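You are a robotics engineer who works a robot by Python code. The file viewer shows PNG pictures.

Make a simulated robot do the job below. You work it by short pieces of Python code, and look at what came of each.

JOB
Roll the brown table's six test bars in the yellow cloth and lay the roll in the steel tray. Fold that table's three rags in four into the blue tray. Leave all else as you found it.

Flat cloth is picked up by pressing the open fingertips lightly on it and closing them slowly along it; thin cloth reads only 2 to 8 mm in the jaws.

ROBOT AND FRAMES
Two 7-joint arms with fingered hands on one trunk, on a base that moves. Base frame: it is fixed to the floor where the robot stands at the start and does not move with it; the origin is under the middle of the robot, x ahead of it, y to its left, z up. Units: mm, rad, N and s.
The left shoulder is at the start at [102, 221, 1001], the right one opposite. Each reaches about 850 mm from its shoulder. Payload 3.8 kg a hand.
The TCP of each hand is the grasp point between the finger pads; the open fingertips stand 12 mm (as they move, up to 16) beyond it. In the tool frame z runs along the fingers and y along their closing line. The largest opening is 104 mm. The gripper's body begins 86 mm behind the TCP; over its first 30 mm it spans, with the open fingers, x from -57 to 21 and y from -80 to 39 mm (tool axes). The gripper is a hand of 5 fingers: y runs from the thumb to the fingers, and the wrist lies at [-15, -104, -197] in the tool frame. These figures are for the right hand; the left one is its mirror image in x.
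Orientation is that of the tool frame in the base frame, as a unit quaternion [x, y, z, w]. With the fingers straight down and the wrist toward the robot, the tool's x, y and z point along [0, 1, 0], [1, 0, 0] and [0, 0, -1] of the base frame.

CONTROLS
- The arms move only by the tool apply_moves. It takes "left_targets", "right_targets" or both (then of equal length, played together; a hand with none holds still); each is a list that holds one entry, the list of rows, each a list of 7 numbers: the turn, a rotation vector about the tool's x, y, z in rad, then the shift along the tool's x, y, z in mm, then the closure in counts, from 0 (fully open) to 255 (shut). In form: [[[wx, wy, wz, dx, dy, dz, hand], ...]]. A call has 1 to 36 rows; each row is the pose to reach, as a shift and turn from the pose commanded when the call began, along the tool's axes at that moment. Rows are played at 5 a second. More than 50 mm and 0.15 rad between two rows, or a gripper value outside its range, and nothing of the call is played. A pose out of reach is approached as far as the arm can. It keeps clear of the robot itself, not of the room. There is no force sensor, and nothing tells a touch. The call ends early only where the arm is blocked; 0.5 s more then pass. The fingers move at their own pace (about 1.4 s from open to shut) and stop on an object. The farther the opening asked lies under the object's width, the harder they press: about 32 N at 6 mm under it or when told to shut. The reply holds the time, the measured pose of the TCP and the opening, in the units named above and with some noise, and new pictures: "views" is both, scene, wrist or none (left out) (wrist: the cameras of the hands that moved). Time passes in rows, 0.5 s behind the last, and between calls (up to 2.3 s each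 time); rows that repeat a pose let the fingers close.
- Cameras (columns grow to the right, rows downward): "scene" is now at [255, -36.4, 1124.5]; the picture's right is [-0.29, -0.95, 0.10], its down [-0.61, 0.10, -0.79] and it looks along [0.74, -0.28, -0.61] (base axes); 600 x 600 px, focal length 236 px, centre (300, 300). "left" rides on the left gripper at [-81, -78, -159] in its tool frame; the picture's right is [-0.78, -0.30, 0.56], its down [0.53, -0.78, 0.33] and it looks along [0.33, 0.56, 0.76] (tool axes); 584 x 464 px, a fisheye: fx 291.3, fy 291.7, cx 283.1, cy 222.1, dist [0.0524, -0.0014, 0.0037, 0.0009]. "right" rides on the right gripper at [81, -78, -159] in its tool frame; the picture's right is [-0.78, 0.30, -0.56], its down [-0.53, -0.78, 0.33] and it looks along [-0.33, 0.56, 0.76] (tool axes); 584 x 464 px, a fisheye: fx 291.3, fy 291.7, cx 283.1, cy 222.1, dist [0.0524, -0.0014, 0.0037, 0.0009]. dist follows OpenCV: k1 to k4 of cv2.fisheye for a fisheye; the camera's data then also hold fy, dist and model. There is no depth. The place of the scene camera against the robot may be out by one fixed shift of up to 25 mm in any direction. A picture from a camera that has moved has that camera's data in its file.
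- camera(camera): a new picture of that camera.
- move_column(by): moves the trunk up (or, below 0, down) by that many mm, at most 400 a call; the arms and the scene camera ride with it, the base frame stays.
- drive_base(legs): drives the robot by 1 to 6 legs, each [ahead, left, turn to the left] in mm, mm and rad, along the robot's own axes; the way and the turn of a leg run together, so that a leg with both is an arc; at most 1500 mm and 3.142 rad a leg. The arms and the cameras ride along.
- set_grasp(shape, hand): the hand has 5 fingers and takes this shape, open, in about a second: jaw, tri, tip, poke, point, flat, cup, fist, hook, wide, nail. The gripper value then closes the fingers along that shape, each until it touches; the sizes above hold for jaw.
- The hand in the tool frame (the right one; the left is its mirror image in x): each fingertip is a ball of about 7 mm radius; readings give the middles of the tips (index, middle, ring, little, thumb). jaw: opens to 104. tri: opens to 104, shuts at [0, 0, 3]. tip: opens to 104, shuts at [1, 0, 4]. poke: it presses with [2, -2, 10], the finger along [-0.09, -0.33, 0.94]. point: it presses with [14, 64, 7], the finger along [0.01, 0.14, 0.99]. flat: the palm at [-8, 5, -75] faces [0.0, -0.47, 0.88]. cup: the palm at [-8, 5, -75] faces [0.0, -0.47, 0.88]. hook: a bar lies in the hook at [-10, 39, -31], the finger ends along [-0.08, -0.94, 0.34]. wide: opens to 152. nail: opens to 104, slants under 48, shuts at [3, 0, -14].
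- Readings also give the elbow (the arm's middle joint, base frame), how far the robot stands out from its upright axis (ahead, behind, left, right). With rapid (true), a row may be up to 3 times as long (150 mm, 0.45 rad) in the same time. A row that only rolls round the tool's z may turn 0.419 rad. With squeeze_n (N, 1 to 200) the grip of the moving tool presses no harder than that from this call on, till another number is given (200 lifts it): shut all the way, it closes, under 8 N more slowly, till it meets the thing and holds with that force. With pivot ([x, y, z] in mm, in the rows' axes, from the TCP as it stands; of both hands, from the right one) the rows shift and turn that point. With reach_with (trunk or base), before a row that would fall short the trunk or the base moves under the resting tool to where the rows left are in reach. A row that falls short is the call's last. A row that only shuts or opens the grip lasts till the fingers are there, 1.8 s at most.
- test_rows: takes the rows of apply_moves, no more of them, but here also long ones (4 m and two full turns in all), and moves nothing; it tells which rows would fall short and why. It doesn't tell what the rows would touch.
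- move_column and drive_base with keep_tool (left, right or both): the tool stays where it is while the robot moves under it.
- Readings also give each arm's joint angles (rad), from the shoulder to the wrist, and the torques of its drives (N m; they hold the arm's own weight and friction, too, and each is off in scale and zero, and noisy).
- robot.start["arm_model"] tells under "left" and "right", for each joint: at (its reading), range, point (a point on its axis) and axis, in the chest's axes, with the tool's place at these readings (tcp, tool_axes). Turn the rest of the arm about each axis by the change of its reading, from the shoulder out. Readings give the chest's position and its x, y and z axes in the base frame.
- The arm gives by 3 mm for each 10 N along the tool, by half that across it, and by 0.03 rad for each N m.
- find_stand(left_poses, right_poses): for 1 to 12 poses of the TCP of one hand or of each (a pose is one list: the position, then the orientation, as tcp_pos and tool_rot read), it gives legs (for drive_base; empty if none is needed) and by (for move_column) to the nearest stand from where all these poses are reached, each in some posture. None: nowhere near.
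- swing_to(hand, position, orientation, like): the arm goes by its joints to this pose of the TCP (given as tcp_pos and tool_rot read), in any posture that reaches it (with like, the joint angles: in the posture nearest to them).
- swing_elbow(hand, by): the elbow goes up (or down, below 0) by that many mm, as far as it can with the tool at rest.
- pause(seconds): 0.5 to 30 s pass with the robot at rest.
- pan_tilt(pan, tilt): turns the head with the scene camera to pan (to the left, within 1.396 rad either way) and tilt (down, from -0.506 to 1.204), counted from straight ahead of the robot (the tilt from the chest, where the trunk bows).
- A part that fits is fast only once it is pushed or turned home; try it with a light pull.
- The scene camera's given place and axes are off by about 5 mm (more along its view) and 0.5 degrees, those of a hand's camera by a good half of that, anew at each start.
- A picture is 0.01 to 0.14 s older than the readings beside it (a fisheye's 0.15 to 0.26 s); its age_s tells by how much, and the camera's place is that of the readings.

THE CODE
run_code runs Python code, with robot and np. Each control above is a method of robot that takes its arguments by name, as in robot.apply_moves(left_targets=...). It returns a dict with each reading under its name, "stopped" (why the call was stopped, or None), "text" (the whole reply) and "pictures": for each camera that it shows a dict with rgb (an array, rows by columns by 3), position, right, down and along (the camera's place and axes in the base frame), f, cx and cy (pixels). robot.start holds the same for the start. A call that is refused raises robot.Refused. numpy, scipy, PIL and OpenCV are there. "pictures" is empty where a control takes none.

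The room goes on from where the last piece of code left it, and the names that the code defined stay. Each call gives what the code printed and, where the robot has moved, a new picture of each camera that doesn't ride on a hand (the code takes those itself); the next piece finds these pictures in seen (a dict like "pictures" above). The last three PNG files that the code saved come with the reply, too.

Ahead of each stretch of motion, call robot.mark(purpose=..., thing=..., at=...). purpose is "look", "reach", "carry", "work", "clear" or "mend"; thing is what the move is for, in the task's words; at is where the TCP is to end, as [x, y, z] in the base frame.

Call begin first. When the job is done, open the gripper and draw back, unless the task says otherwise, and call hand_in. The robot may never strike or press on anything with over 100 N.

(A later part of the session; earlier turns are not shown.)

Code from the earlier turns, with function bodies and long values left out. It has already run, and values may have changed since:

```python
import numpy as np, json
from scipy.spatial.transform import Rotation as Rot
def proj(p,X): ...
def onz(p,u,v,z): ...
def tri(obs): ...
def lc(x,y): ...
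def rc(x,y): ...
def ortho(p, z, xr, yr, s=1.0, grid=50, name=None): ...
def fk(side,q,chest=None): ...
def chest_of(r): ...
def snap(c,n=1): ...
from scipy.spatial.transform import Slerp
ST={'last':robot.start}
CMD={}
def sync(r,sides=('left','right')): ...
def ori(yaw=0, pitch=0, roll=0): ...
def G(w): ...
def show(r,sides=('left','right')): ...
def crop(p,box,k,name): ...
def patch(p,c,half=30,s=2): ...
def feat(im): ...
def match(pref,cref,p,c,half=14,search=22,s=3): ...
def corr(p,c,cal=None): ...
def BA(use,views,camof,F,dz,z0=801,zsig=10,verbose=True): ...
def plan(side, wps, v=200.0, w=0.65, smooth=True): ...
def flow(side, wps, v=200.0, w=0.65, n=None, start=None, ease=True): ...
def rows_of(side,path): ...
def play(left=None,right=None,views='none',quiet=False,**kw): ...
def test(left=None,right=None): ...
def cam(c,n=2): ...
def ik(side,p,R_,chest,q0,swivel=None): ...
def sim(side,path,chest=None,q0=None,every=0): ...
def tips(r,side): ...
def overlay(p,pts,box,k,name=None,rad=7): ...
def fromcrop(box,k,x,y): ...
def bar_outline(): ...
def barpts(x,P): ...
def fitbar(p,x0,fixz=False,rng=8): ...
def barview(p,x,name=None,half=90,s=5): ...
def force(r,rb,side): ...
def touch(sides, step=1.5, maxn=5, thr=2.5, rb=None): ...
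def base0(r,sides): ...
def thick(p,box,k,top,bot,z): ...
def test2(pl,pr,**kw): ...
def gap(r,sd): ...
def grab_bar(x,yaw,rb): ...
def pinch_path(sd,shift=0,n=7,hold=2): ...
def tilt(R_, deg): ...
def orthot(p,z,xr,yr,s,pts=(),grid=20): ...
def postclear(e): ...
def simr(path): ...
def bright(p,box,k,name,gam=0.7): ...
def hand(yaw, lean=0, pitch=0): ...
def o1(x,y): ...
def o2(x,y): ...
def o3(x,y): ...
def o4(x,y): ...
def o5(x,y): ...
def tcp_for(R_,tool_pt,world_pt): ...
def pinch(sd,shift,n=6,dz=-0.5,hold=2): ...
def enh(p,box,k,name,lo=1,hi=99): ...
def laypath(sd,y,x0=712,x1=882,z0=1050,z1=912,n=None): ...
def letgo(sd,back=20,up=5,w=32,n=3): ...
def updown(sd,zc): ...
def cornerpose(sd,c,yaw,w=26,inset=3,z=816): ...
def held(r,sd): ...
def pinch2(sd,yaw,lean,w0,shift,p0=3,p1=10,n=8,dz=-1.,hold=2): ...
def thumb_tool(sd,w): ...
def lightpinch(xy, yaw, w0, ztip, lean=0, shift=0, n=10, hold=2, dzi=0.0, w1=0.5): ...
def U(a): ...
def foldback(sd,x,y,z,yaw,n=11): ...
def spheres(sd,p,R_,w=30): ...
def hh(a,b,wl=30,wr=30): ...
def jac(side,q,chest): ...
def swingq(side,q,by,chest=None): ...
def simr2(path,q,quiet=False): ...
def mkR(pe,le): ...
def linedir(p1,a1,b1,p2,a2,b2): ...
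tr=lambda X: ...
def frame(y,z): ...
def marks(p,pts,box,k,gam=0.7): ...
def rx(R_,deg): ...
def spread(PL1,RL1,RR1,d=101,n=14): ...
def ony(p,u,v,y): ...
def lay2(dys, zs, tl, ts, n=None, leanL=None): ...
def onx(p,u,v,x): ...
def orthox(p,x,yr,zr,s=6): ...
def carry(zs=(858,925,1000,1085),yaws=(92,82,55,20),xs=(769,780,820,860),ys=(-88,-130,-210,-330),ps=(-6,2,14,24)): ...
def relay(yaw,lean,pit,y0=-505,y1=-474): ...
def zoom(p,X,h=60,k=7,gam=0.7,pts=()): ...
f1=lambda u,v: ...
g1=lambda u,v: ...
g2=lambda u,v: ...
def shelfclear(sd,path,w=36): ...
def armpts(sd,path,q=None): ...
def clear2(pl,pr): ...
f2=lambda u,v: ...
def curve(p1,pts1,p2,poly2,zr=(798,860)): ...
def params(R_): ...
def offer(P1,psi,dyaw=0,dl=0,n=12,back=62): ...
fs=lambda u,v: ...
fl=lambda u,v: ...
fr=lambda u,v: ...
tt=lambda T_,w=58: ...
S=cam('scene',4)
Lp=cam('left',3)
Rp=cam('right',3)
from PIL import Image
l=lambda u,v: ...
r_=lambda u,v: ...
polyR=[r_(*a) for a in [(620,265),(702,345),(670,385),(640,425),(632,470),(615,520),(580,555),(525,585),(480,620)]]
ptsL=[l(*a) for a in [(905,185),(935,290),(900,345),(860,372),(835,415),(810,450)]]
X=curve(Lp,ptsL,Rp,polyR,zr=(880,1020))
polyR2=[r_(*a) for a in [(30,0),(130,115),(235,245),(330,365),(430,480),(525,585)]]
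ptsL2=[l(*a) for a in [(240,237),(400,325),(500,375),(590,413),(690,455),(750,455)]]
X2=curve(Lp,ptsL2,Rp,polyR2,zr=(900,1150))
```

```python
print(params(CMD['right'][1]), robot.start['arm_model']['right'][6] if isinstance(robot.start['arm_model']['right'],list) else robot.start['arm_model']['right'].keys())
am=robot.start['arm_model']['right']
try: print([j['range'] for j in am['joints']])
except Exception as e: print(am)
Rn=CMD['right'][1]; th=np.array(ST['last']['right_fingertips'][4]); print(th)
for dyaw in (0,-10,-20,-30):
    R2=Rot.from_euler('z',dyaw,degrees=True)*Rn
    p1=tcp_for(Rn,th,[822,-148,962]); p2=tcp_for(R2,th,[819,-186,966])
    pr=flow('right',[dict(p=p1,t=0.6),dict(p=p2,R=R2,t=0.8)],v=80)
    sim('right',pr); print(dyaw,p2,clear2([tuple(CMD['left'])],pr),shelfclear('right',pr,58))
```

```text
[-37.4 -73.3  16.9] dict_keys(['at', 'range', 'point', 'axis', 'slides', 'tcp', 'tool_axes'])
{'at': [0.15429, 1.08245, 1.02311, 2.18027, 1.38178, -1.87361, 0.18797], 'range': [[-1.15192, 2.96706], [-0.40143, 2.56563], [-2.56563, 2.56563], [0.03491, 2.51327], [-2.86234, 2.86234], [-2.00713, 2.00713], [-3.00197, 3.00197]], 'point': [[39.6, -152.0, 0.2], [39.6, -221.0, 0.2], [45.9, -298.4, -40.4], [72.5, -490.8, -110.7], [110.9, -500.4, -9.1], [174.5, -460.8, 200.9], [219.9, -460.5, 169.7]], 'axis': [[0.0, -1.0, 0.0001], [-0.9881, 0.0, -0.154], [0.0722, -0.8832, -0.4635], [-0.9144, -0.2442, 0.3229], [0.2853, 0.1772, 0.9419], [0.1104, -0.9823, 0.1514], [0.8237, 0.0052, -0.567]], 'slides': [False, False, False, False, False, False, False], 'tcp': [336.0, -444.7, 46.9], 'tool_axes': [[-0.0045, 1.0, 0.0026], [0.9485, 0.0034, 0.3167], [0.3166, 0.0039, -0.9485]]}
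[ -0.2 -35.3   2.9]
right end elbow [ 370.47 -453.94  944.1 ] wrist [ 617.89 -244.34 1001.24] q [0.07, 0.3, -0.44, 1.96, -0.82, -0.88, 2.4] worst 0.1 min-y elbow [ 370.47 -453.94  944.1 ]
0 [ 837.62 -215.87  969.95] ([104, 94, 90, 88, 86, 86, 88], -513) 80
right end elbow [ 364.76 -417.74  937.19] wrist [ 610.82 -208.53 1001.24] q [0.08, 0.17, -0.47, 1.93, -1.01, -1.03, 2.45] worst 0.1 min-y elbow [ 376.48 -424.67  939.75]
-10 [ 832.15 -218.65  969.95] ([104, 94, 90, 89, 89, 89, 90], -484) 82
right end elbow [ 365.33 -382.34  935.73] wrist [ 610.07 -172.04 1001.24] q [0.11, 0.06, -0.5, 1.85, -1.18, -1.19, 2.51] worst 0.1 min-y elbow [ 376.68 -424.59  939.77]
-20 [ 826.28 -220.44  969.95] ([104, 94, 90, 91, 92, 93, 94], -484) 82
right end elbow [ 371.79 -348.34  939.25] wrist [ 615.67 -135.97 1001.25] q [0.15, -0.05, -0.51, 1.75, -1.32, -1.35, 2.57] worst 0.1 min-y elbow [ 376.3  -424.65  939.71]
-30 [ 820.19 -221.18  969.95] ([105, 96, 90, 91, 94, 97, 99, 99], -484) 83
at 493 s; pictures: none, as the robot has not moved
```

```python
R2=Rot.from_euler('z',-12,degrees=True)*Rn
p1=tcp_for(Rn,th,[822,-149,960]); p2=tcp_for(R2,th,[818,-186,964])
pr=flow('right',[dict(p=p1,t=0.6),dict(p=p2,R=R2,t=0.8)],v=80)
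robot.mark(purpose='work',thing='cream rag',at=[float(v) for v in p2])
r=play(right=pr)
def look3(n=2,bs=(250,170,360,320),bl=(300,200,584,440),br=(100,120,400,450)):
    global S,Lp,Rp
    S=cam('scene',n);Lp=cam('left',n);Rp=cam('right',n); T=tips(ST['last'],'right')[[0,4]]
    crop(S,bs,7,'a.png')
    Image.fromarray(marks(Lp,T,bl,4)).save('b.png'); Image.fromarray(marks(Rp,T,br,4)).save('c.png')
look3(1)
```

```text
t 495.0 stopped None base [253.9, -176.8, 0.202] chest [244.5, -178.8, 1229.4] out [590.0, 360.0, 330.0, 340.0]
  right [ 830.7 -220.   966. ] err [ 0.7  -0.91 -1.95] [0.003, -0.003, 0.003] w 56.2 elbow [374.1, -424.9, 940.1] q [0.108, 0.208, -0.517, 1.908, -1.019, -1.107, 2.508]
at 496 s; pictures: scene, a.png, b.png, c.png
```

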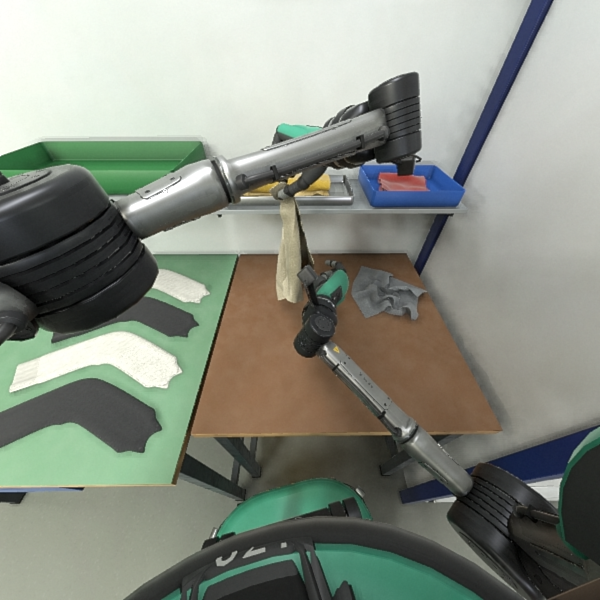

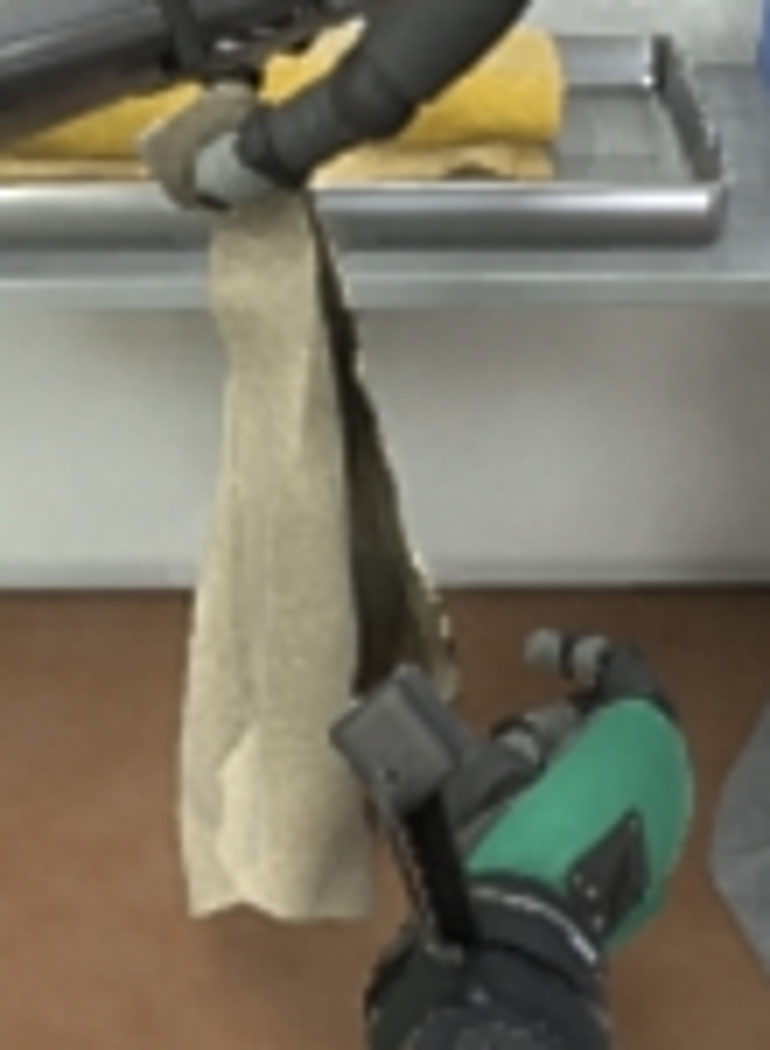

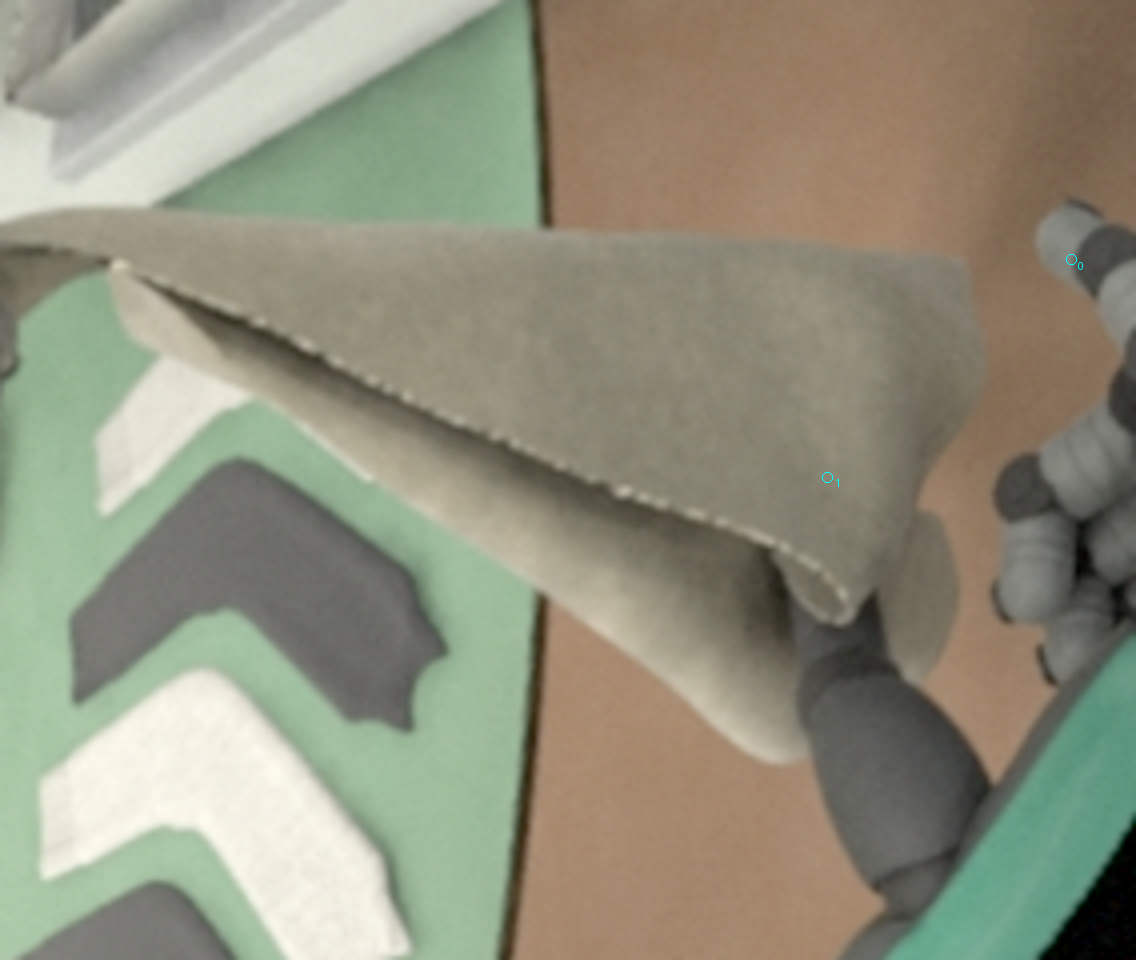

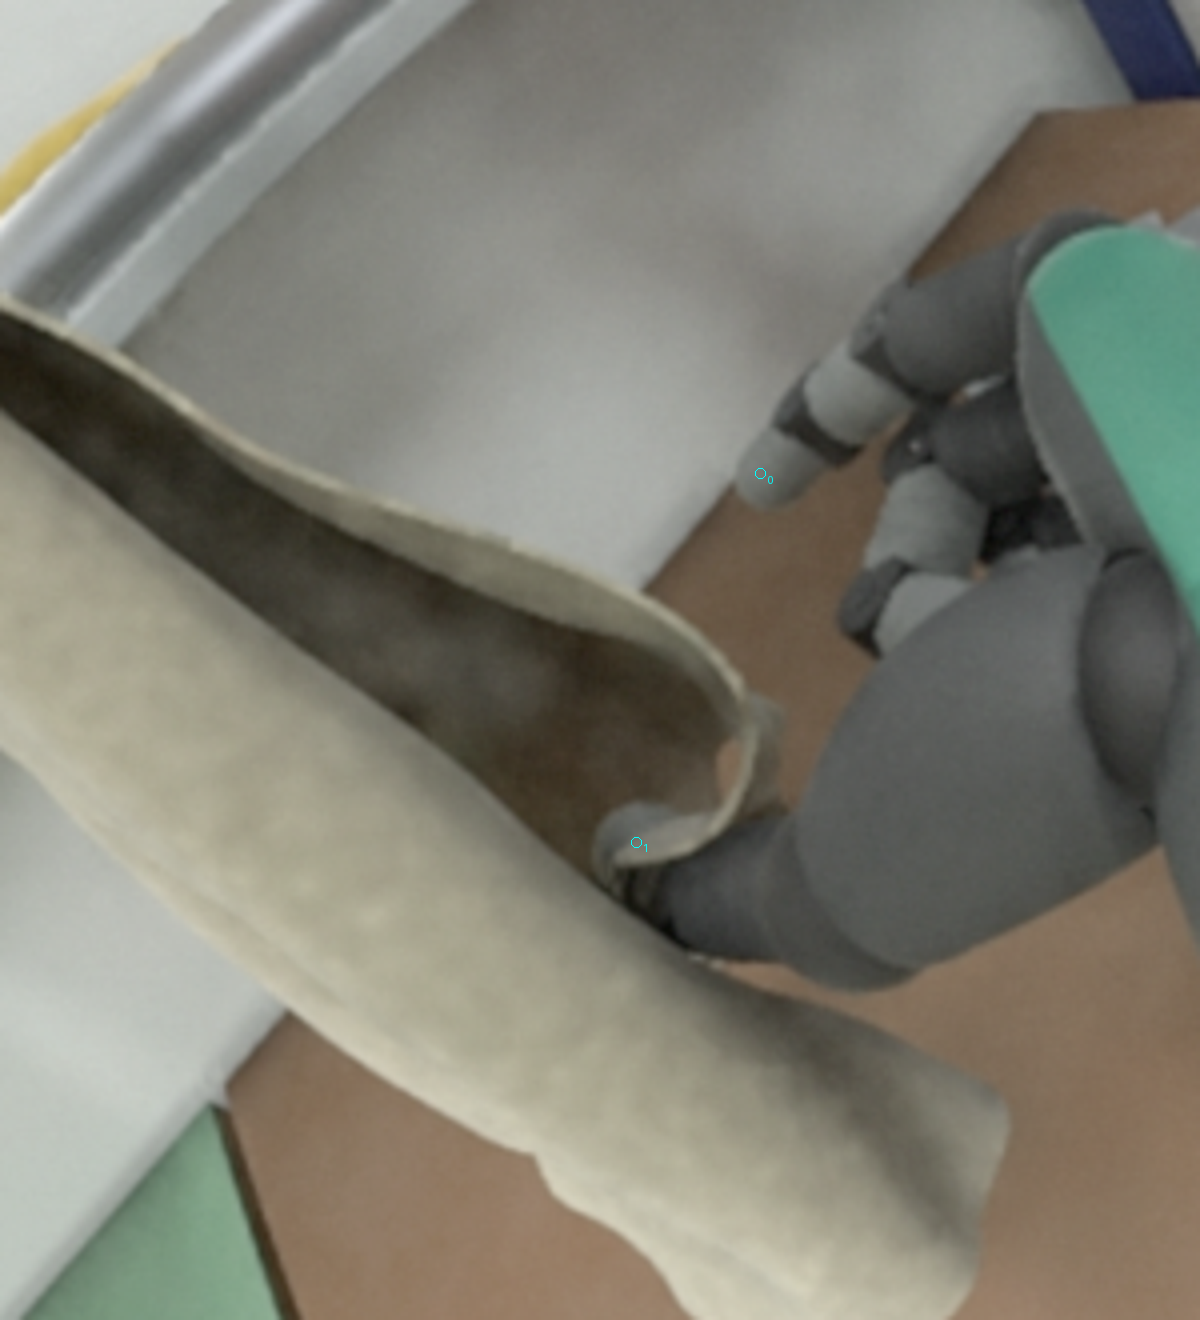

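```python
S=cam('scene',3);Lp=cam('left',3);Rp=cam('right',3); T=tips(ST['last'],'right')[[0,4]]; print(T)
Image.fromarray(marks(Rp,T,(200,230,340,380),8)).save('c.png')
Image.fromarray(marks(Lp,T,(440,250,580,390),8)).save('b.png')
print(Rp['position'])
```

```text
[[ 849.2  -251.07  968.14]
 [ 818.63 -186.92  962.18]]
[ 676.54 -196.44 1082.1 ]
at 497 s; pictures: c.png, b.png
```

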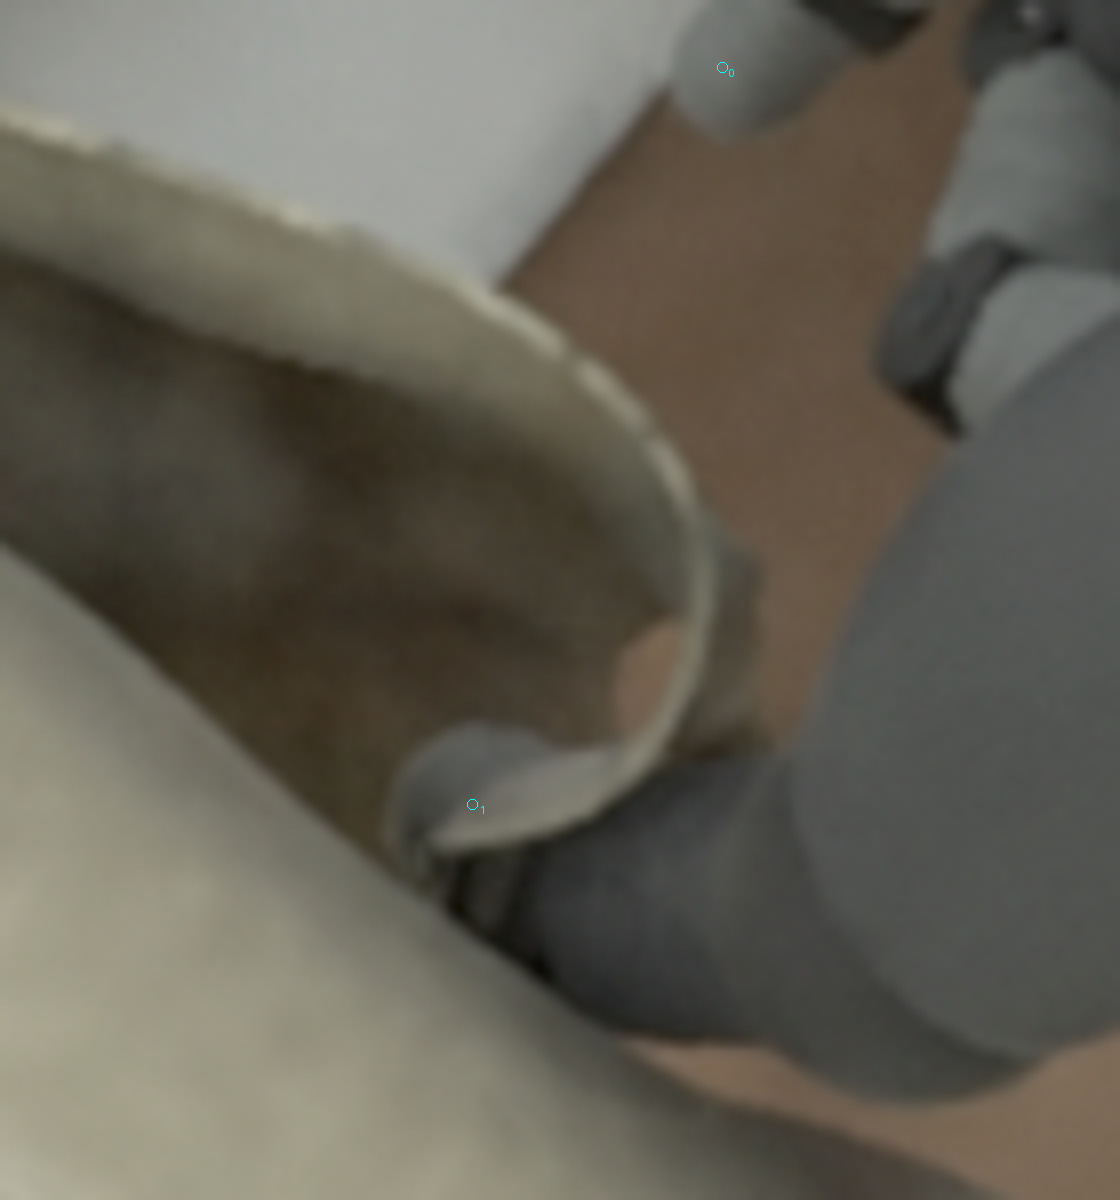

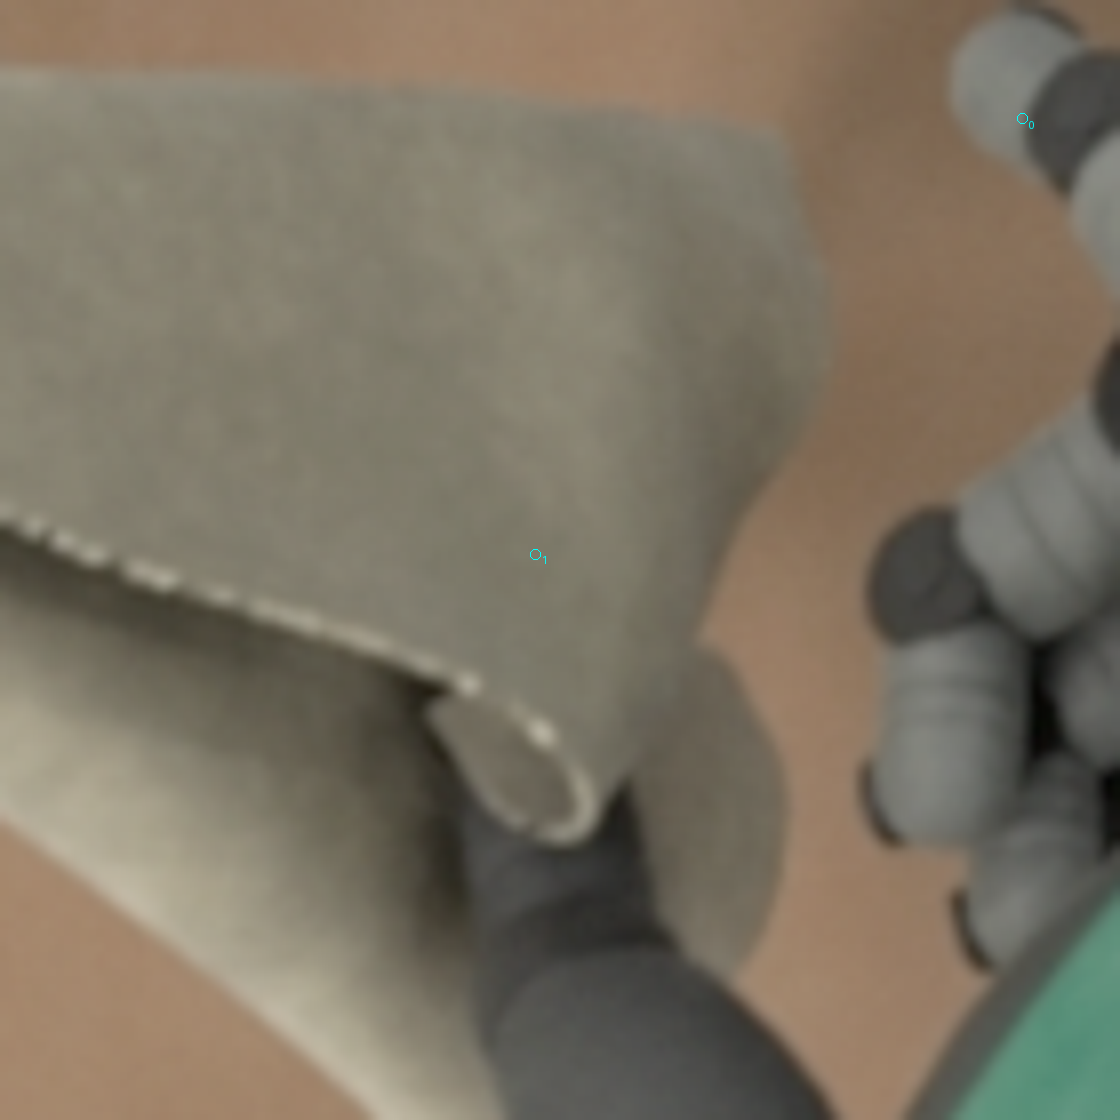

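```python
l=lambda u,v:(440+u/8-0.5,250+v/8-0.5); r_=lambda u,v:(200+u/8-0.5,230+v/8-0.5)
print('c2',tri([(Lp,*l(430,710)),(Rp,*r_(430,848))]))
polyR=[r_(*a) for a in [(0,120),(300,215),(490,300),(590,375),(670,470),(703,560),(695,660),(650,760),(570,820),(430,848)]]
ptsL=[l(*a) for a in [(20,525),(150,575),(300,622),(465,683),(540,730),(585,790),(560,835),(500,810),(430,710)]]
X=curve(Lp,ptsL,Rp,polyR,zr=(940,1060)); print(X)
print([np.round((proj(Rp,x)+0.5-[200,230])*8) for x in X])
for z in (930,940,950,960,970): print(z,[np.round(onz(Lp,*l(*a),z)) for a in [(780,135),(832,300),(800,430),(740,530),(700,630)]])
print('lobe R',[np.round(onz(Rp,*r_(760,565),z)) for z in (920,930,940,950)])
```

```text
c2 (array([ 800.24, -183.52,  978.7 ]), [0.7, 0.7])
[[ 810.67 -183.51 1048.5 ]
 [ 806.03 -192.7  1041.25]
 [ 801.81 -202.53 1032.25]
 [ 797.22 -209.74 1016.5 ]
 [ 793.45 -212.56 1008.  ]
 [ 790.81 -200.57  977.25]
 [ 784.33 -212.62 1004.5 ]
 [ 789.35 -191.97  979.75]
 [ 794.65 -208.51 1020.5 ]]
[array([-418.,  165.]), array([-206.,  145.]), array([ 38., 133.]), array([328., 228.]), array([476., 295.]), array([667., 722.]), array([590., 374.]), array([573., 818.]), array([288., 213.])]
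930 [array([ 869., -208.,  930.]), array([ 848., -212.,  930.]), array([ 834., -206.,  930.]), array([ 823., -197.,  930.]), array([ 813., -191.,  930.])]
940 [array([ 866., -213.,  940.]), array([ 845., -216.,  940.]), array([ 831., -211.,  940.]), array([ 822., -202.,  940.]), array([ 811., -196.,  940.])]
950 [array([ 862., -217.,  950.]), array([ 842., -220.,  950.]), array([ 829., -215.,  950.]), array([ 820., -207.,  950.]), array([ 809., -201.,  950.])]
960 [array([ 858., -221.,  960.]), array([ 839., -224.,  960.]), array([ 827., -219.,  960.]), array([ 818., -211.,  960.]), array([ 808., -206.,  960.])]
970 [array([ 855., -225.,  970.]), array([ 836., -229.,  970.]), array([ 824., -223.,  970.]), array([ 816., -216.,  970.]), array([ 806., -211.,  970.])]
lobe R [array([ 857., -222.,  920.]), array([ 846., -220.,  930.]), array([ 835., -218.,  940.]), array([ 824., -217.,  950.])]
at 497 s; pictures: none, as the robot has not moved
```

```python
p3=tcp_for(R2,[0,-8,3],[820.5,-195,965.5]); print(p3,CMD['right'][0])
pr=plan('right',[dict(p=p3,g=G(0.5),n=6,hold=2)])
robot.mark(purpose='reach',thing='cream rag',at=[float(v) for v in p3])
r=play(right=pr,squeeze_n=14); print(held(r,'right'),held(r,'left'))
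S=cam('scene',1);Lp=cam('left',2);Rp=cam('right',2); T=tips(ST['last'],'right')[[0,4]]; print(T)
Image.fromarray(marks(Rp,T,(200,210,340,360),8)).save('c.png')
Image.fromarray(marks(Lp,T,(420,250,580,390),7)).save('b.png')
```

```text
[ 821.14 -203.39  967.  ] [ 830.   -219.09  967.95]
t 499.5 stopped None base [253.9, -176.8, 0.202] chest [244.5, -178.8, 1229.3] out [590.0, 360.0, 330.0, 340.0]
  right [ 822.1 -204.1  965.5] err [ 0.96 -0.71 -1.5 ] [0.001, -0.0, 0.001] w 1.5 elbow [377.9, -422.0, 940.0] q [0.127, 0.204, -0.574, 1.899, -1.038, -1.155, 2.529]
14.2 15.5
[[ 827.09 -205.31  966.05]
 [ 819.82 -193.18  963.69]]
at 501 s; pictures: scene, c.png, b.png
```

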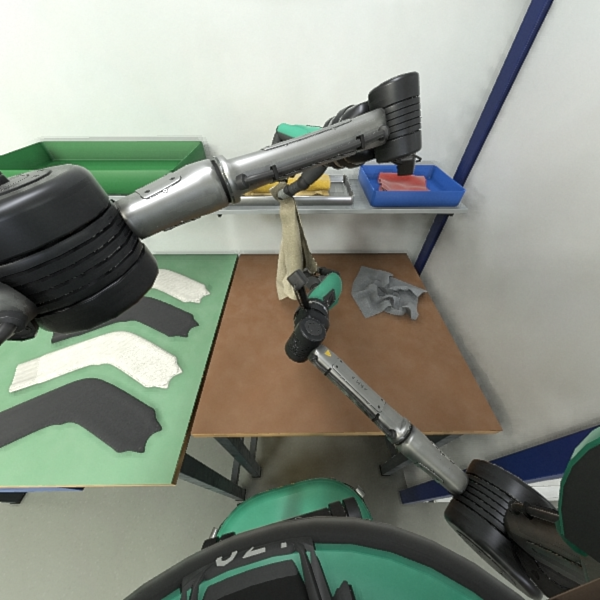

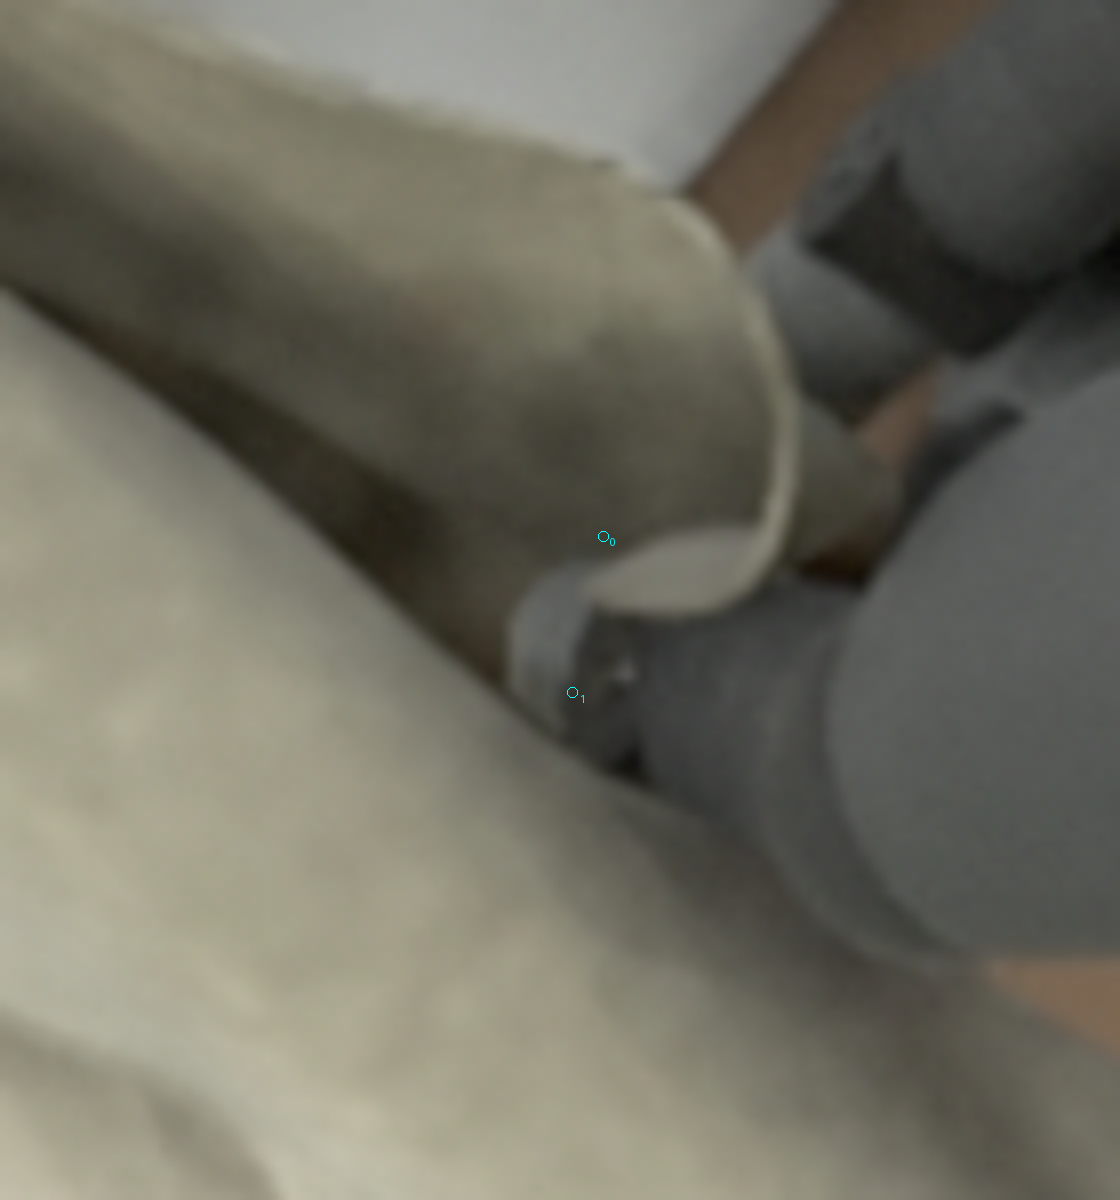

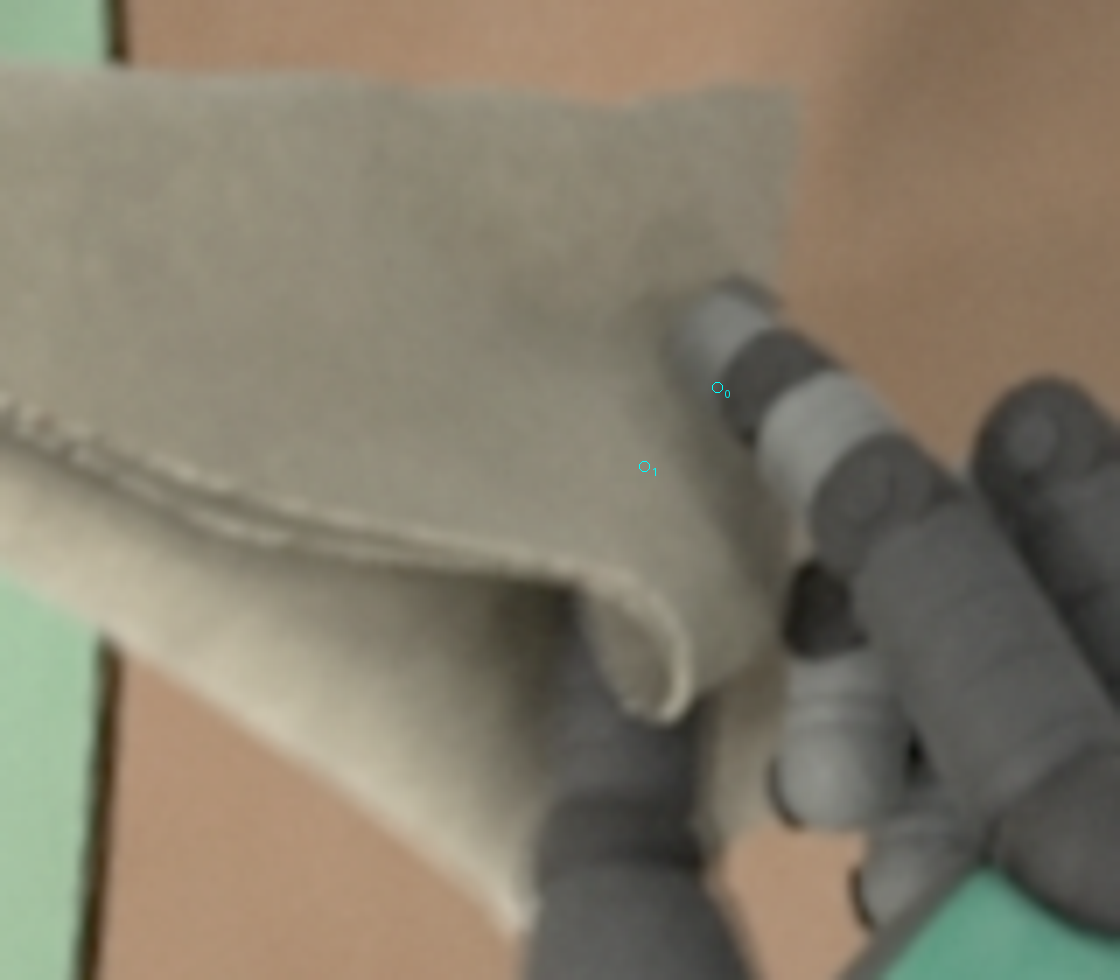

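```python
for yl,ll,yr in [(-15,-10,20),(-10,-15,25),(-20,-10,30),(-20,0,20)]:
    RL1=tilt(hand(yl,ll),14); RR1=tilt(hand(yr,0),14)
    pr=flow('right',[dict(p=[785,-238,1020],R=Slerp([0,1],Rot.concatenate([CMD['right'][1],RR1]))(0.5),t=1),dict(p=[722,-247,1056],R=RR1,t=1)],v=140)
    pl=flow('left',[dict(p=[785,-100,1148],R=Slerp([0,1],Rot.concatenate([CMD['left'][1],RL1]))(0.55),t=1),dict(p=[722,-43,1084],R=RL1,t=1)],v=140,n=len(pr))
    print((yl,ll,yr),len(pl),len(pr),[int(np.linalg.norm(a[0]-b[0])) for a,b in zip(pl,pr)])
    sim('left',pl); simr(pr); print(clear2(pl,pr))
```

```text
(-15, -10, 20) 14 14 [196, 192, 190, 188, 187, 187, 188, 188, 189, 190, 192, 195, 200, 205]
left end elbow [ 436.83  248.61 1149.49] wrist [ 571.59  -34.82 1249.32] q [1.27, 0.67, -1.14, 2.17, 0.61, -1.49, 0.79] worst 0.0 min-y elbow [ 531.17   15.88 1230.75]
post clearance of the elbow centre 36 at [ 473.25 -586.25 1067.68] end elbow [ 495.15 -579.87 1082.08] q [0.65, 0.92, -0.57, 2.43, 0.54, -1.55, 0.8] err 0.0
([90, 80, 73, 68, 65, 59, 44, 30, 17, 4, -4, -7, -3, 7], -646)
(-10, -15, 25) 15 15 [196, 193, 190, 188, 187, 187, 187, 188, 189, 189, 190, 193, 196, 200, 205]
left end elbow [ 453.1   233.61 1155.09] wrist [ 569.01  -60.9  1246.15] q [1.31, 0.6, -1.2, 2.15, 0.52, -1.62, 0.87] worst 0.0 min-y elbow [ 530.79   12.44 1231.32]
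post clearance of the elbow centre 22 at [ 473.25 -599.66 1086.04] end elbow [ 493.03 -592.71 1098.15] q [0.68, 0.98, -0.59, 2.43, 0.62, -1.46, 0.75] err 0.0
([92, 83, 76, 72, 69, 67, 55, 41, 27, 14, 1, -9, -14, -12, -4], -659)
(-20, -10, 30) 15 15 [196, 193, 190, 188, 187, 187, 187, 188, 189, 189, 190, 193, 196, 200, 205]
left end elbow [ 430.89  255.   1151.57] wrist [ 572.68  -25.61 1249.6 ] q [1.27, 0.7, -1.13, 2.18, 0.65, -1.42, 0.71] worst 0.0 min-y elbow [ 531.12   15.38 1230.92]
post clearance of the elbow centre 11 at [ 471.41 -611.17 1102.96] end elbow [ 490.57 -603.34 1113.28] q [0.72, 1.04, -0.61, 2.42, 0.7, -1.38, 0.69] err 0.0
([92, 84, 78, 75, 73, 64, 49, 37, 26, 17, 11, 9, 14, 23, 36], -671)
(-20, 0, 20) 14 14 [196, 192, 190, 188, 187, 187, 188, 188, 189, 190, 192, 195, 200, 205]
left end elbow [ 413.94  263.92 1137.03] wrist [ 584.02    6.78 1252.84] q [1.17, 0.74, -1.01, 2.15, 0.79, -1.31, 0.66] worst 0.0 min-y elbow [ 531.48   18.97 1230.15]
post clearance of the elbow centre 36 at [ 473.25 -586.25 1067.68] end elbow [ 495.15 -579.87 1082.08] q [0.65, 0.92, -0.57, 2.43, 0.54, -1.55, 0.8] err 0.0
([90, 81, 74, 70, 69, 61, 49, 39, 30, 24, 22, 25, 33, 46], -646)
at 501 s; pictures: none, as the robot has not moved
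```

```python
q0=ST['last']['right_joint angles']
for by in (0,-5,-10):
    q,el=swingq('right',q0,by) if by else (np.array(q0),None); print('by',by,el,np.round(q,2))
    for yr,lr,tl in [(0,0,14),(0,0,30),(10,0,30),(0,-20,30),(20,0,30),(0,15,30),(-15,0,30),(-15,-20,30)]:
        RR1=tilt(hand(yr,lr),tl)
        pr=flow('right',[dict(p=[790,-225,1020],R=Slerp([0,1],Rot.concatenate([CMD['right'][1],RR1]))(0.5),t=1),dict(p=[735,-222,1052],R=RR1,t=1)],v=140)
        print((yr,lr,tl),end=' '); simr2(pr,q)
```

```text
by 0 None [ 0.13  0.2  -0.57  1.9  -1.04 -1.16  2.53]
(0, 0, 14) clear 122 at [ 452.47 -500.25  986.53] end elbow [ 508.04 -486.48 1017.89] q [0.62, 0.53, -0.6, 2.34, 0.1, -1.86, 0.89] worst 0.0
(0, 0, 30) clear 111 at [ 448.36 -510.73  989.59] end elbow [ 469.3  -508.01 1000.04] q [0.44, 0.59, -0.68, 2.44, -0.26, -1.65, 0.94] worst 0.0
(10, 0, 30) clear 81 at [ 465.16 -540.62 1017.85] end elbow [ 475.44 -539.11 1023.87] q [0.48, 0.72, -0.68, 2.46, -0.1, -1.54, 0.89] worst 0.0
(0, -20, 30) clear 27 at [ 441.2  -595.46 1053.87] end elbow [ 441.2  -595.46 1053.87] q [0.31, 0.94, -0.53, 2.51, 0.03, -1.2, 1.31] worst 0.0
(20, 0, 30) clear 53 at [ 470.8  -568.88 1046.17] end elbow [ 480.42 -567.65 1052.96] q [0.54, 0.85, -0.69, 2.47, 0.07, -1.42, 0.83] worst 0.0
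(0, 15, 30) clear 155 at [ 434.11 -467.09  965.34] end elbow [ 483.67 -453.12  987.32] q [0.52, 0.4, -0.79, 2.32, -0.52, -1.84, 0.73] worst 0.0
(-15, 0, 30) clear 153 at [ 427.06 -469.01  963.15] end elbow [ 460.18 -460.77  975.64] q [0.41, 0.41, -0.68, 2.38, -0.48, -1.77, 1.03] worst 0.0
(-15, -20, 30) clear 76 at [ 426.04 -545.95 1000.4 ] end elbow [ 426.04 -545.95 1000.4 ] q [0.24, 0.69, -0.54, 2.5, -0.25, -1.39, 1.38] worst 0.0
by -5 [ 354.24 -395.5   934.7 ] [ 0.06  0.09 -0.48  1.9  -1.11 -1.05  2.47]
(0, 0, 14) clear 148 at [ 449.52 -474.24  974.52] end elbow [ 494.35 -464.09  998.03] q [0.55, 0.43, -0.53, 2.34, 0.01, -1.87, 0.78] worst 0.0
(0, 0, 30) clear 134 at [ 438.37 -488.49  974.66] end elbow [ 449.7  -487.23  979.46] q [0.36, 0.49, -0.6, 2.44, -0.32, -1.61, 0.84] worst 0.0
(10, 0, 30) clear 100 at [ 448.65 -522.5   996.23] end elbow [ 460.06 -522.1  1002.37] q [0.4, 0.63, -0.6, 2.46, -0.14, -1.53, 0.79] worst 0.0
(0, -20, 30) clear 42 at [ 428.01 -580.2  1029.71] end elbow [ 428.01 -580.2  1029.71] q [0.23, 0.84, -0.44, 2.51, 0.02, -1.21, 1.2] worst 0.0
(20, 0, 30) clear 67 at [ 458.49 -555.19 1024.84] end elbow [ 469.44 -555.   1032.24] q [0.45, 0.78, -0.61, 2.47, 0.03, -1.43, 0.74] worst 0.0
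(0, 15, 30) clear 182 at [ 418.96 -440.72  953.17] end elbow [ 458.73 -431.53  968.16] q [0.42, 0.31, -0.71, 2.32, -0.62, -1.78, 0.62] worst 0.0
(-15, 0, 30) clear 182 at [ 412.82 -440.97  951.24] end elbow [ 435.19 -435.65  958.2 ] q [0.32, 0.3, -0.61, 2.38, -0.57, -1.71, 0.92] worst 0.0
(-15, -20, 30) clear 103 at [ 405.65 -523.18  978.68] end elbow [ 405.65 -523.18  978.68] q [0.16, 0.58, -0.47, 2.5, -0.28, -1.36, 1.26] worst 0.0
by -10 [ 342.59 -380.68  933.83] [ 0.03  0.03 -0.44  1.9  -1.14 -1.    2.43]
(0, 0, 14) clear 162 at [ 440.4  -459.84  965.87] end elbow [ 486.65 -451.4   988.83] q [0.51, 0.38, -0.5, 2.34, -0.04, -1.87, 0.72] worst 0.0
(0, 0, 30) clear 146 at [ 427.31 -475.76  965.43] end elbow [ 438.9  -475.1   969.93] q [0.32, 0.43, -0.57, 2.44, -0.35, -1.59, 0.78] worst 0.0
(10, 0, 30) clear 110 at [ 451.5  -512.03  991.9 ] end elbow [ 451.5  -512.03  991.9 ] q [0.36, 0.58, -0.57, 2.46, -0.17, -1.52, 0.74] worst 0.0
(0, -20, 30) clear 53 at [ 420.82 -570.91 1017.67] end elbow [ 420.82 -570.91 1017.67] q [0.2, 0.79, -0.41, 2.51, 0.02, -1.21, 1.15] worst 0.0
(20, 0, 30) clear 75 at [ 463.24 -547.37 1021.67] end elbow [ 463.24 -547.37 1021.67] q [0.42, 0.73, -0.57, 2.47, 0.02, -1.43, 0.7] worst 0.0
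(0, 15, 30) clear 197 at [ 415.54 -425.36  949.52] end elbow [ 444.71 -418.73  959.7 ] q [0.37, 0.25, -0.68, 2.32, -0.67, -1.74, 0.57] worst 0.0
(-15, 0, 30) clear 199 at [ 410.49 -424.1   947.79] end elbow [ 421.53 -421.2   950.96] q [0.28, 0.23, -0.58, 2.38, -0.61, -1.67, 0.86] worst 0.0
(-15, -20, 30) clear 118 at [ 394.95 -510.1   968.91] end elbow [ 394.95 -510.1   968.91] q [0.12, 0.52, -0.44, 2.5, -0.3, -1.34, 1.2] worst 0.0
at 501 s; pictures: none, as the robot has not moved
```

```python
def mk(yl,ll,yr,lr,yL=-18,dy=204,dzr=-28):
    RL1=tilt(hand(yl,ll),22); RR1=tilt(hand(yr,lr),22)
    pr=flow('right',[dict(p=[790,-225,1020],R=Slerp([0,1],Rot.concatenate([CMD['right'][1],RR1]))(0.5),t=1),dict(p=[735,yL-dy,1084+dzr],R=RR1,t=1)],v=140)
    pl=flow('left',[dict(p=[790,-85,1150],R=Slerp([0,1],Rot.concatenate([CMD['left'][1],RL1]))(0.6),t=1),dict(p=[735,yL,1084],R=RL1,t=1)],v=140,n=len(pr))
    def rest(sd,st,y,yaw,lean,dz,dx):
        a=flow(sd,[dict(p=[745,y,1045+dz],t=0.5),dict(p=[795,y,1020+dz],t=0.5),dict(p=[850+dx*0.5,y,975+dz*0.7],t=0.6),dict(p=[895+dx*0.3,y,915+dz*0.5],R=tilt(hand(yaw,lean),26),t=0.7)],v=130,n=12,start=st)
        b=flow(sd,[dict(p=[830+dx,y,890],R=tilt(hand(yaw,lean),16)),dict(p=[775+dx,y,856],R=tilt(hand(yaw,lean),10)),dict(p=[745+dx,y,830])],v=110,n=11,start=a[-1])
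        return a+b
    return pl,pr,rest('left',pl[-1],yL,yl,ll,0,0),rest('right',pr[-1],yL-dy,yr,lr,dzr,28)
for c in [(-20,0,0,0),(-25,-8,0,0),(-30,-8,5,0),(-25,0,5,0)]:
    pl,pr,al,ar=mk(*c); print(c,len(pl),len(pr),max(int(np.linalg.norm(a[0]-b[0])) for a,b in zip(pl,pr)))
    sim('left',pl+al); simr2(pr+ar,q0); print(clear2(pl+al,pr+ar),shelfclear('left',pl+al,2),shelfclear('right',pr+ar,2))
```

```text
(-20, 0, 0, 0) 12 12 205
left end elbow [ 378.71  248.89 1067.29] wrist [ 619.14   31.78 1008.05] q [0.87, 0.72, -1.29, 1.77, 0.43, -0.78, 0.7] worst 0.2 min-y elbow [ 532.21   28.33 1228.47]
clear 113 at [ 473.46 -508.98 1003.22] end elbow [ 443.31 -503.11  983.32] q [0.34, 0.55, -0.73, 1.91, -0.1, -1.27, 1.05] worst 0.2
([86, 73, 63, 58, 56, 42, 29, 17, 6, 1, 4, 14, 14, 14, 14, 14, 14, 14, 16, 17, 17, 17, 16, 14, 15, 17, 19, 20, 20, 21, 22, 23, 23, 24, 25], -568) 29 38
(-25, -8, 0, 0) 12 12 205
left end elbow [ 389.85  247.57 1075.98] wrist [ 612.25   14.69 1007.  ] q [0.94, 0.71, -1.39, 1.79, 0.32, -0.83, 0.71] worst 0.2 min-y elbow [ 532.13   27.22 1229.02]
clear 113 at [ 473.46 -508.98 1003.22] end elbow [ 443.31 -503.11  983.32] q [0.34, 0.55, -0.73, 1.91, -0.1, -1.27, 1.05] worst 0.2
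([86, 72, 62, 56, 50, 32, 17, 2, -9, -14, -8, 4, 4, 4, 4, 4, 4, 6, 9, 12, 12, 12, 11, 9, 12, 15, 18, 19, 20, 21, 22, 24, 24, 25, 27], -568) 29 38
(-30, -8, 5, 0) 12 12 205
left end elbow [ 388.01  250.7  1078.39] wrist [ 615.44   23.28 1007.57] q [0.94, 0.72, -1.39, 1.78, 0.39, -0.77, 0.58] worst 0.2 min-y elbow [ 532.2    28.3  1228.99]
clear 98 at [ 476.26 -523.93 1013.94] end elbow [ 447.62 -514.58  991.25] q [0.35, 0.6, -0.75, 1.92, -0.04, -1.21, 1.0] worst 0.2
([86, 73, 64, 59, 47, 29, 15, 3, -4, -4, 5, 21, 21, 21, 20, 20, 20, 22, 24, 26, 26, 26, 26, 24, 26, 29, 31, 32, 33, 34, 35, 36, 36, 37, 39], -583) 28 35
(-25, 0, 5, 0) 12 12 205
left end elbow [ 378.61  250.97 1069.88] wrist [ 623.77   39.7  1008.87] q [0.88, 0.73, -1.29, 1.76, 0.52, -0.73, 0.56] worst 0.2 min-y elbow [ 532.26   29.33 1228.46]
clear 98 at [ 476.26 -523.93 1013.94] end elbow [ 447.62 -514.58  991.25] q [0.35, 0.6, -0.75, 1.92, -0.04, -1.21, 1.0] worst 0.2
([87, 74, 66, 62, 56, 41, 29, 19, 12, 11, 17, 30, 30, 30, 30, 29, 30, 30, 31, 32, 32, 31, 31, 29, 30, 32, 33, 34, 34, 35, 35, 36, 36, 37, 38], -583) 27 35
at 501 s; pictures: none, as the robot has not moved
```

```python
RL1=tilt(hand(-27,0),20); RR1=tilt(hand(-6,0),22)
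pr=flow('right',[dict(p=[792,-225,1020],R=Slerp([0,1],Rot.concatenate([CMD['right'][1],RR1]))(0.48),t=1),dict(p=[738,-221,1058],R=RR1,t=1)],v=130,n=14)
pl=flow('left',[dict(p=[790,-78,1148],R=Slerp([0,1],Rot.concatenate([CMD['left'][1],RL1]))(0.68),t=1),dict(p=[738,-17,1084],R=RL1,t=1)],v=130,n=len(pr))
print(len(pl),len(pr),[int(np.linalg.norm(a[0]-b[0])) for a,b in zip(pl,pr)]); sim('left',pl); m=simr(pr); c=clear2(pl,pr); print(c)
if test2(pl,pr) and m>120 and min(c[0])>10 and len(pl)==len(pr):
    robot.mark(purpose='work',thing='cream rag',at=[738,-221,1058])
    r=play(left=pl,right=pr); print(held(r,'left'),held(r,'right'))
    S=cam('scene',1);Lp=cam('left',1);Rp=cam('right',1)
    crop(S,(180,150,420,400),4,'a.png'); Image.fromarray(Lp['rgb']).resize((1168,928),Image.LANCZOS).save('b.png');Image.fromarray(Rp['rgb']).resize((1168,928),Image.LANCZOS).save('c.png')
```

```text
14 14 [196, 193, 191, 191, 191, 191, 192, 193, 194, 194, 196, 198, 201, 205]
left end elbow [ 387.07  287.36 1149.61] wrist [ 589.49   43.74 1239.81] q [1.18, 0.87, -1.04, 2.14, 0.83, -1.08, 0.51] worst 0.0 min-y elbow [ 532.15   27.47 1228.97]
post clearance of the elbow centre 135 at [ 448.11 -486.93  978.56] end elbow [ 491.93 -474.67 1000.07] q [0.54, 0.48, -0.63, 2.37, -0.16, -1.83, 0.93] err 0.0
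([87, 75, 65, 60, 57, 46, 36, 28, 20, 14, 10, 10, 14, 21], -546)
14 every row is in reach
at 504 s; pictures: scene
```

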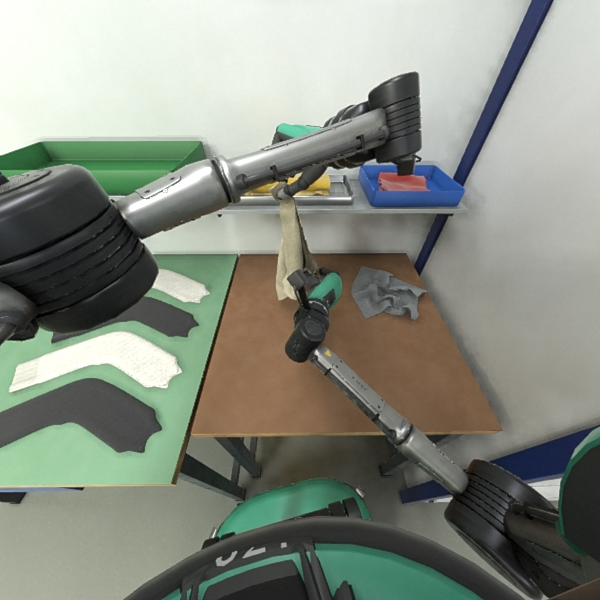

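```python
RL1=tilt(hand(-28,5),20)
pl=flow('left',[dict(p=[790,-76,1147],R=Slerp([0,1],Rot.concatenate([CMD['left'][1],RL1]))(0.72),t=1),dict(p=[738,-17,1084],R=RL1,t=1)],v=130,n=14)
pr=flow('right',[dict(p=[792,-225,1020],R=Slerp([0,1],Rot.concatenate([CMD['right'][1],RR1]))(0.48),t=1),dict(p=[738,-221,1058],R=RR1,t=1)],v=130,n=len(pl))
print(len(pl),len(pr),[int(np.linalg.norm(a[0]-b[0])) for a,b in zip(pl,pr)]); sim('left',pl); m=simr(pr); c=clear2(pl,pr); print(c)
if test2(pl,pr) and m>120 and min(c[0])>15 and len(pl)==len(pr):
    robot.mark(purpose='work',thing='cream rag',at=[738,-221,1058])
    r=play(left=pl,right=pr); print(held(r,'left'),held(r,'right'))
    S=cam('scene',1);Lp=cam('left',1);Rp=cam('right',1)
    crop(S,(180,150,420,400),4,'a.png'); Image.fromarray(Lp['rgb']).resize((1168,928),Image.LANCZOS).save('b.png');Image.fromarray(Rp['rgb']).resize((1168,928),Image.LANCZOS).save('c.png')
```

```text
14 14 [196, 193, 191, 190, 190, 190, 191, 192, 193, 194, 195, 197, 200, 205]
left end elbow [ 382.05  288.18 1143.05] wrist [ 598.76   60.36 1241.  ] q [1.14, 0.88, -0.98, 2.1, 0.95, -1.04, 0.43] worst 0.0 min-y elbow [ 532.18   27.98 1228.82]
post clearance of the elbow centre 135 at [ 448.11 -486.93  978.56] end elbow [ 491.93 -474.67 1000.07] q [0.54, 0.48, -0.63, 2.37, -0.16, -1.83, 0.93] err 0.0
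([88, 76, 67, 62, 60, 52, 43, 38, 33, 28, 25, 25, 29, 36], -546)
14 every row is in reach
t 509.5 stopped None base [253.9, -176.7, 0.202] chest [244.2, -178.3, 1229.4] out [540.0, 360.0, 510.0, 410.0]
  left [ 738.6  -15.9 1084. ] err [0.6 1.1 0. ] [-0.004, 0.001, -0.006] w 11.0 elbow [379.9, 294.9, 1162.0] q [1.234, 0.918, -1.091, 2.107, 0.962, -0.977, 0.478]
  right [ 738.3 -221.2 1056.9] err [ 0.3 -0.2 -1.1] [-0.004, -0.0, 0.001] w 0.0 elbow [491.1, -476.0, 1000.1] q [0.536, 0.48, -0.635, 2.37, -0.161, -1.824, 0.935]
15.5 10.5
at 510 s; pictures: scene, a.png, b.png, c.png
```

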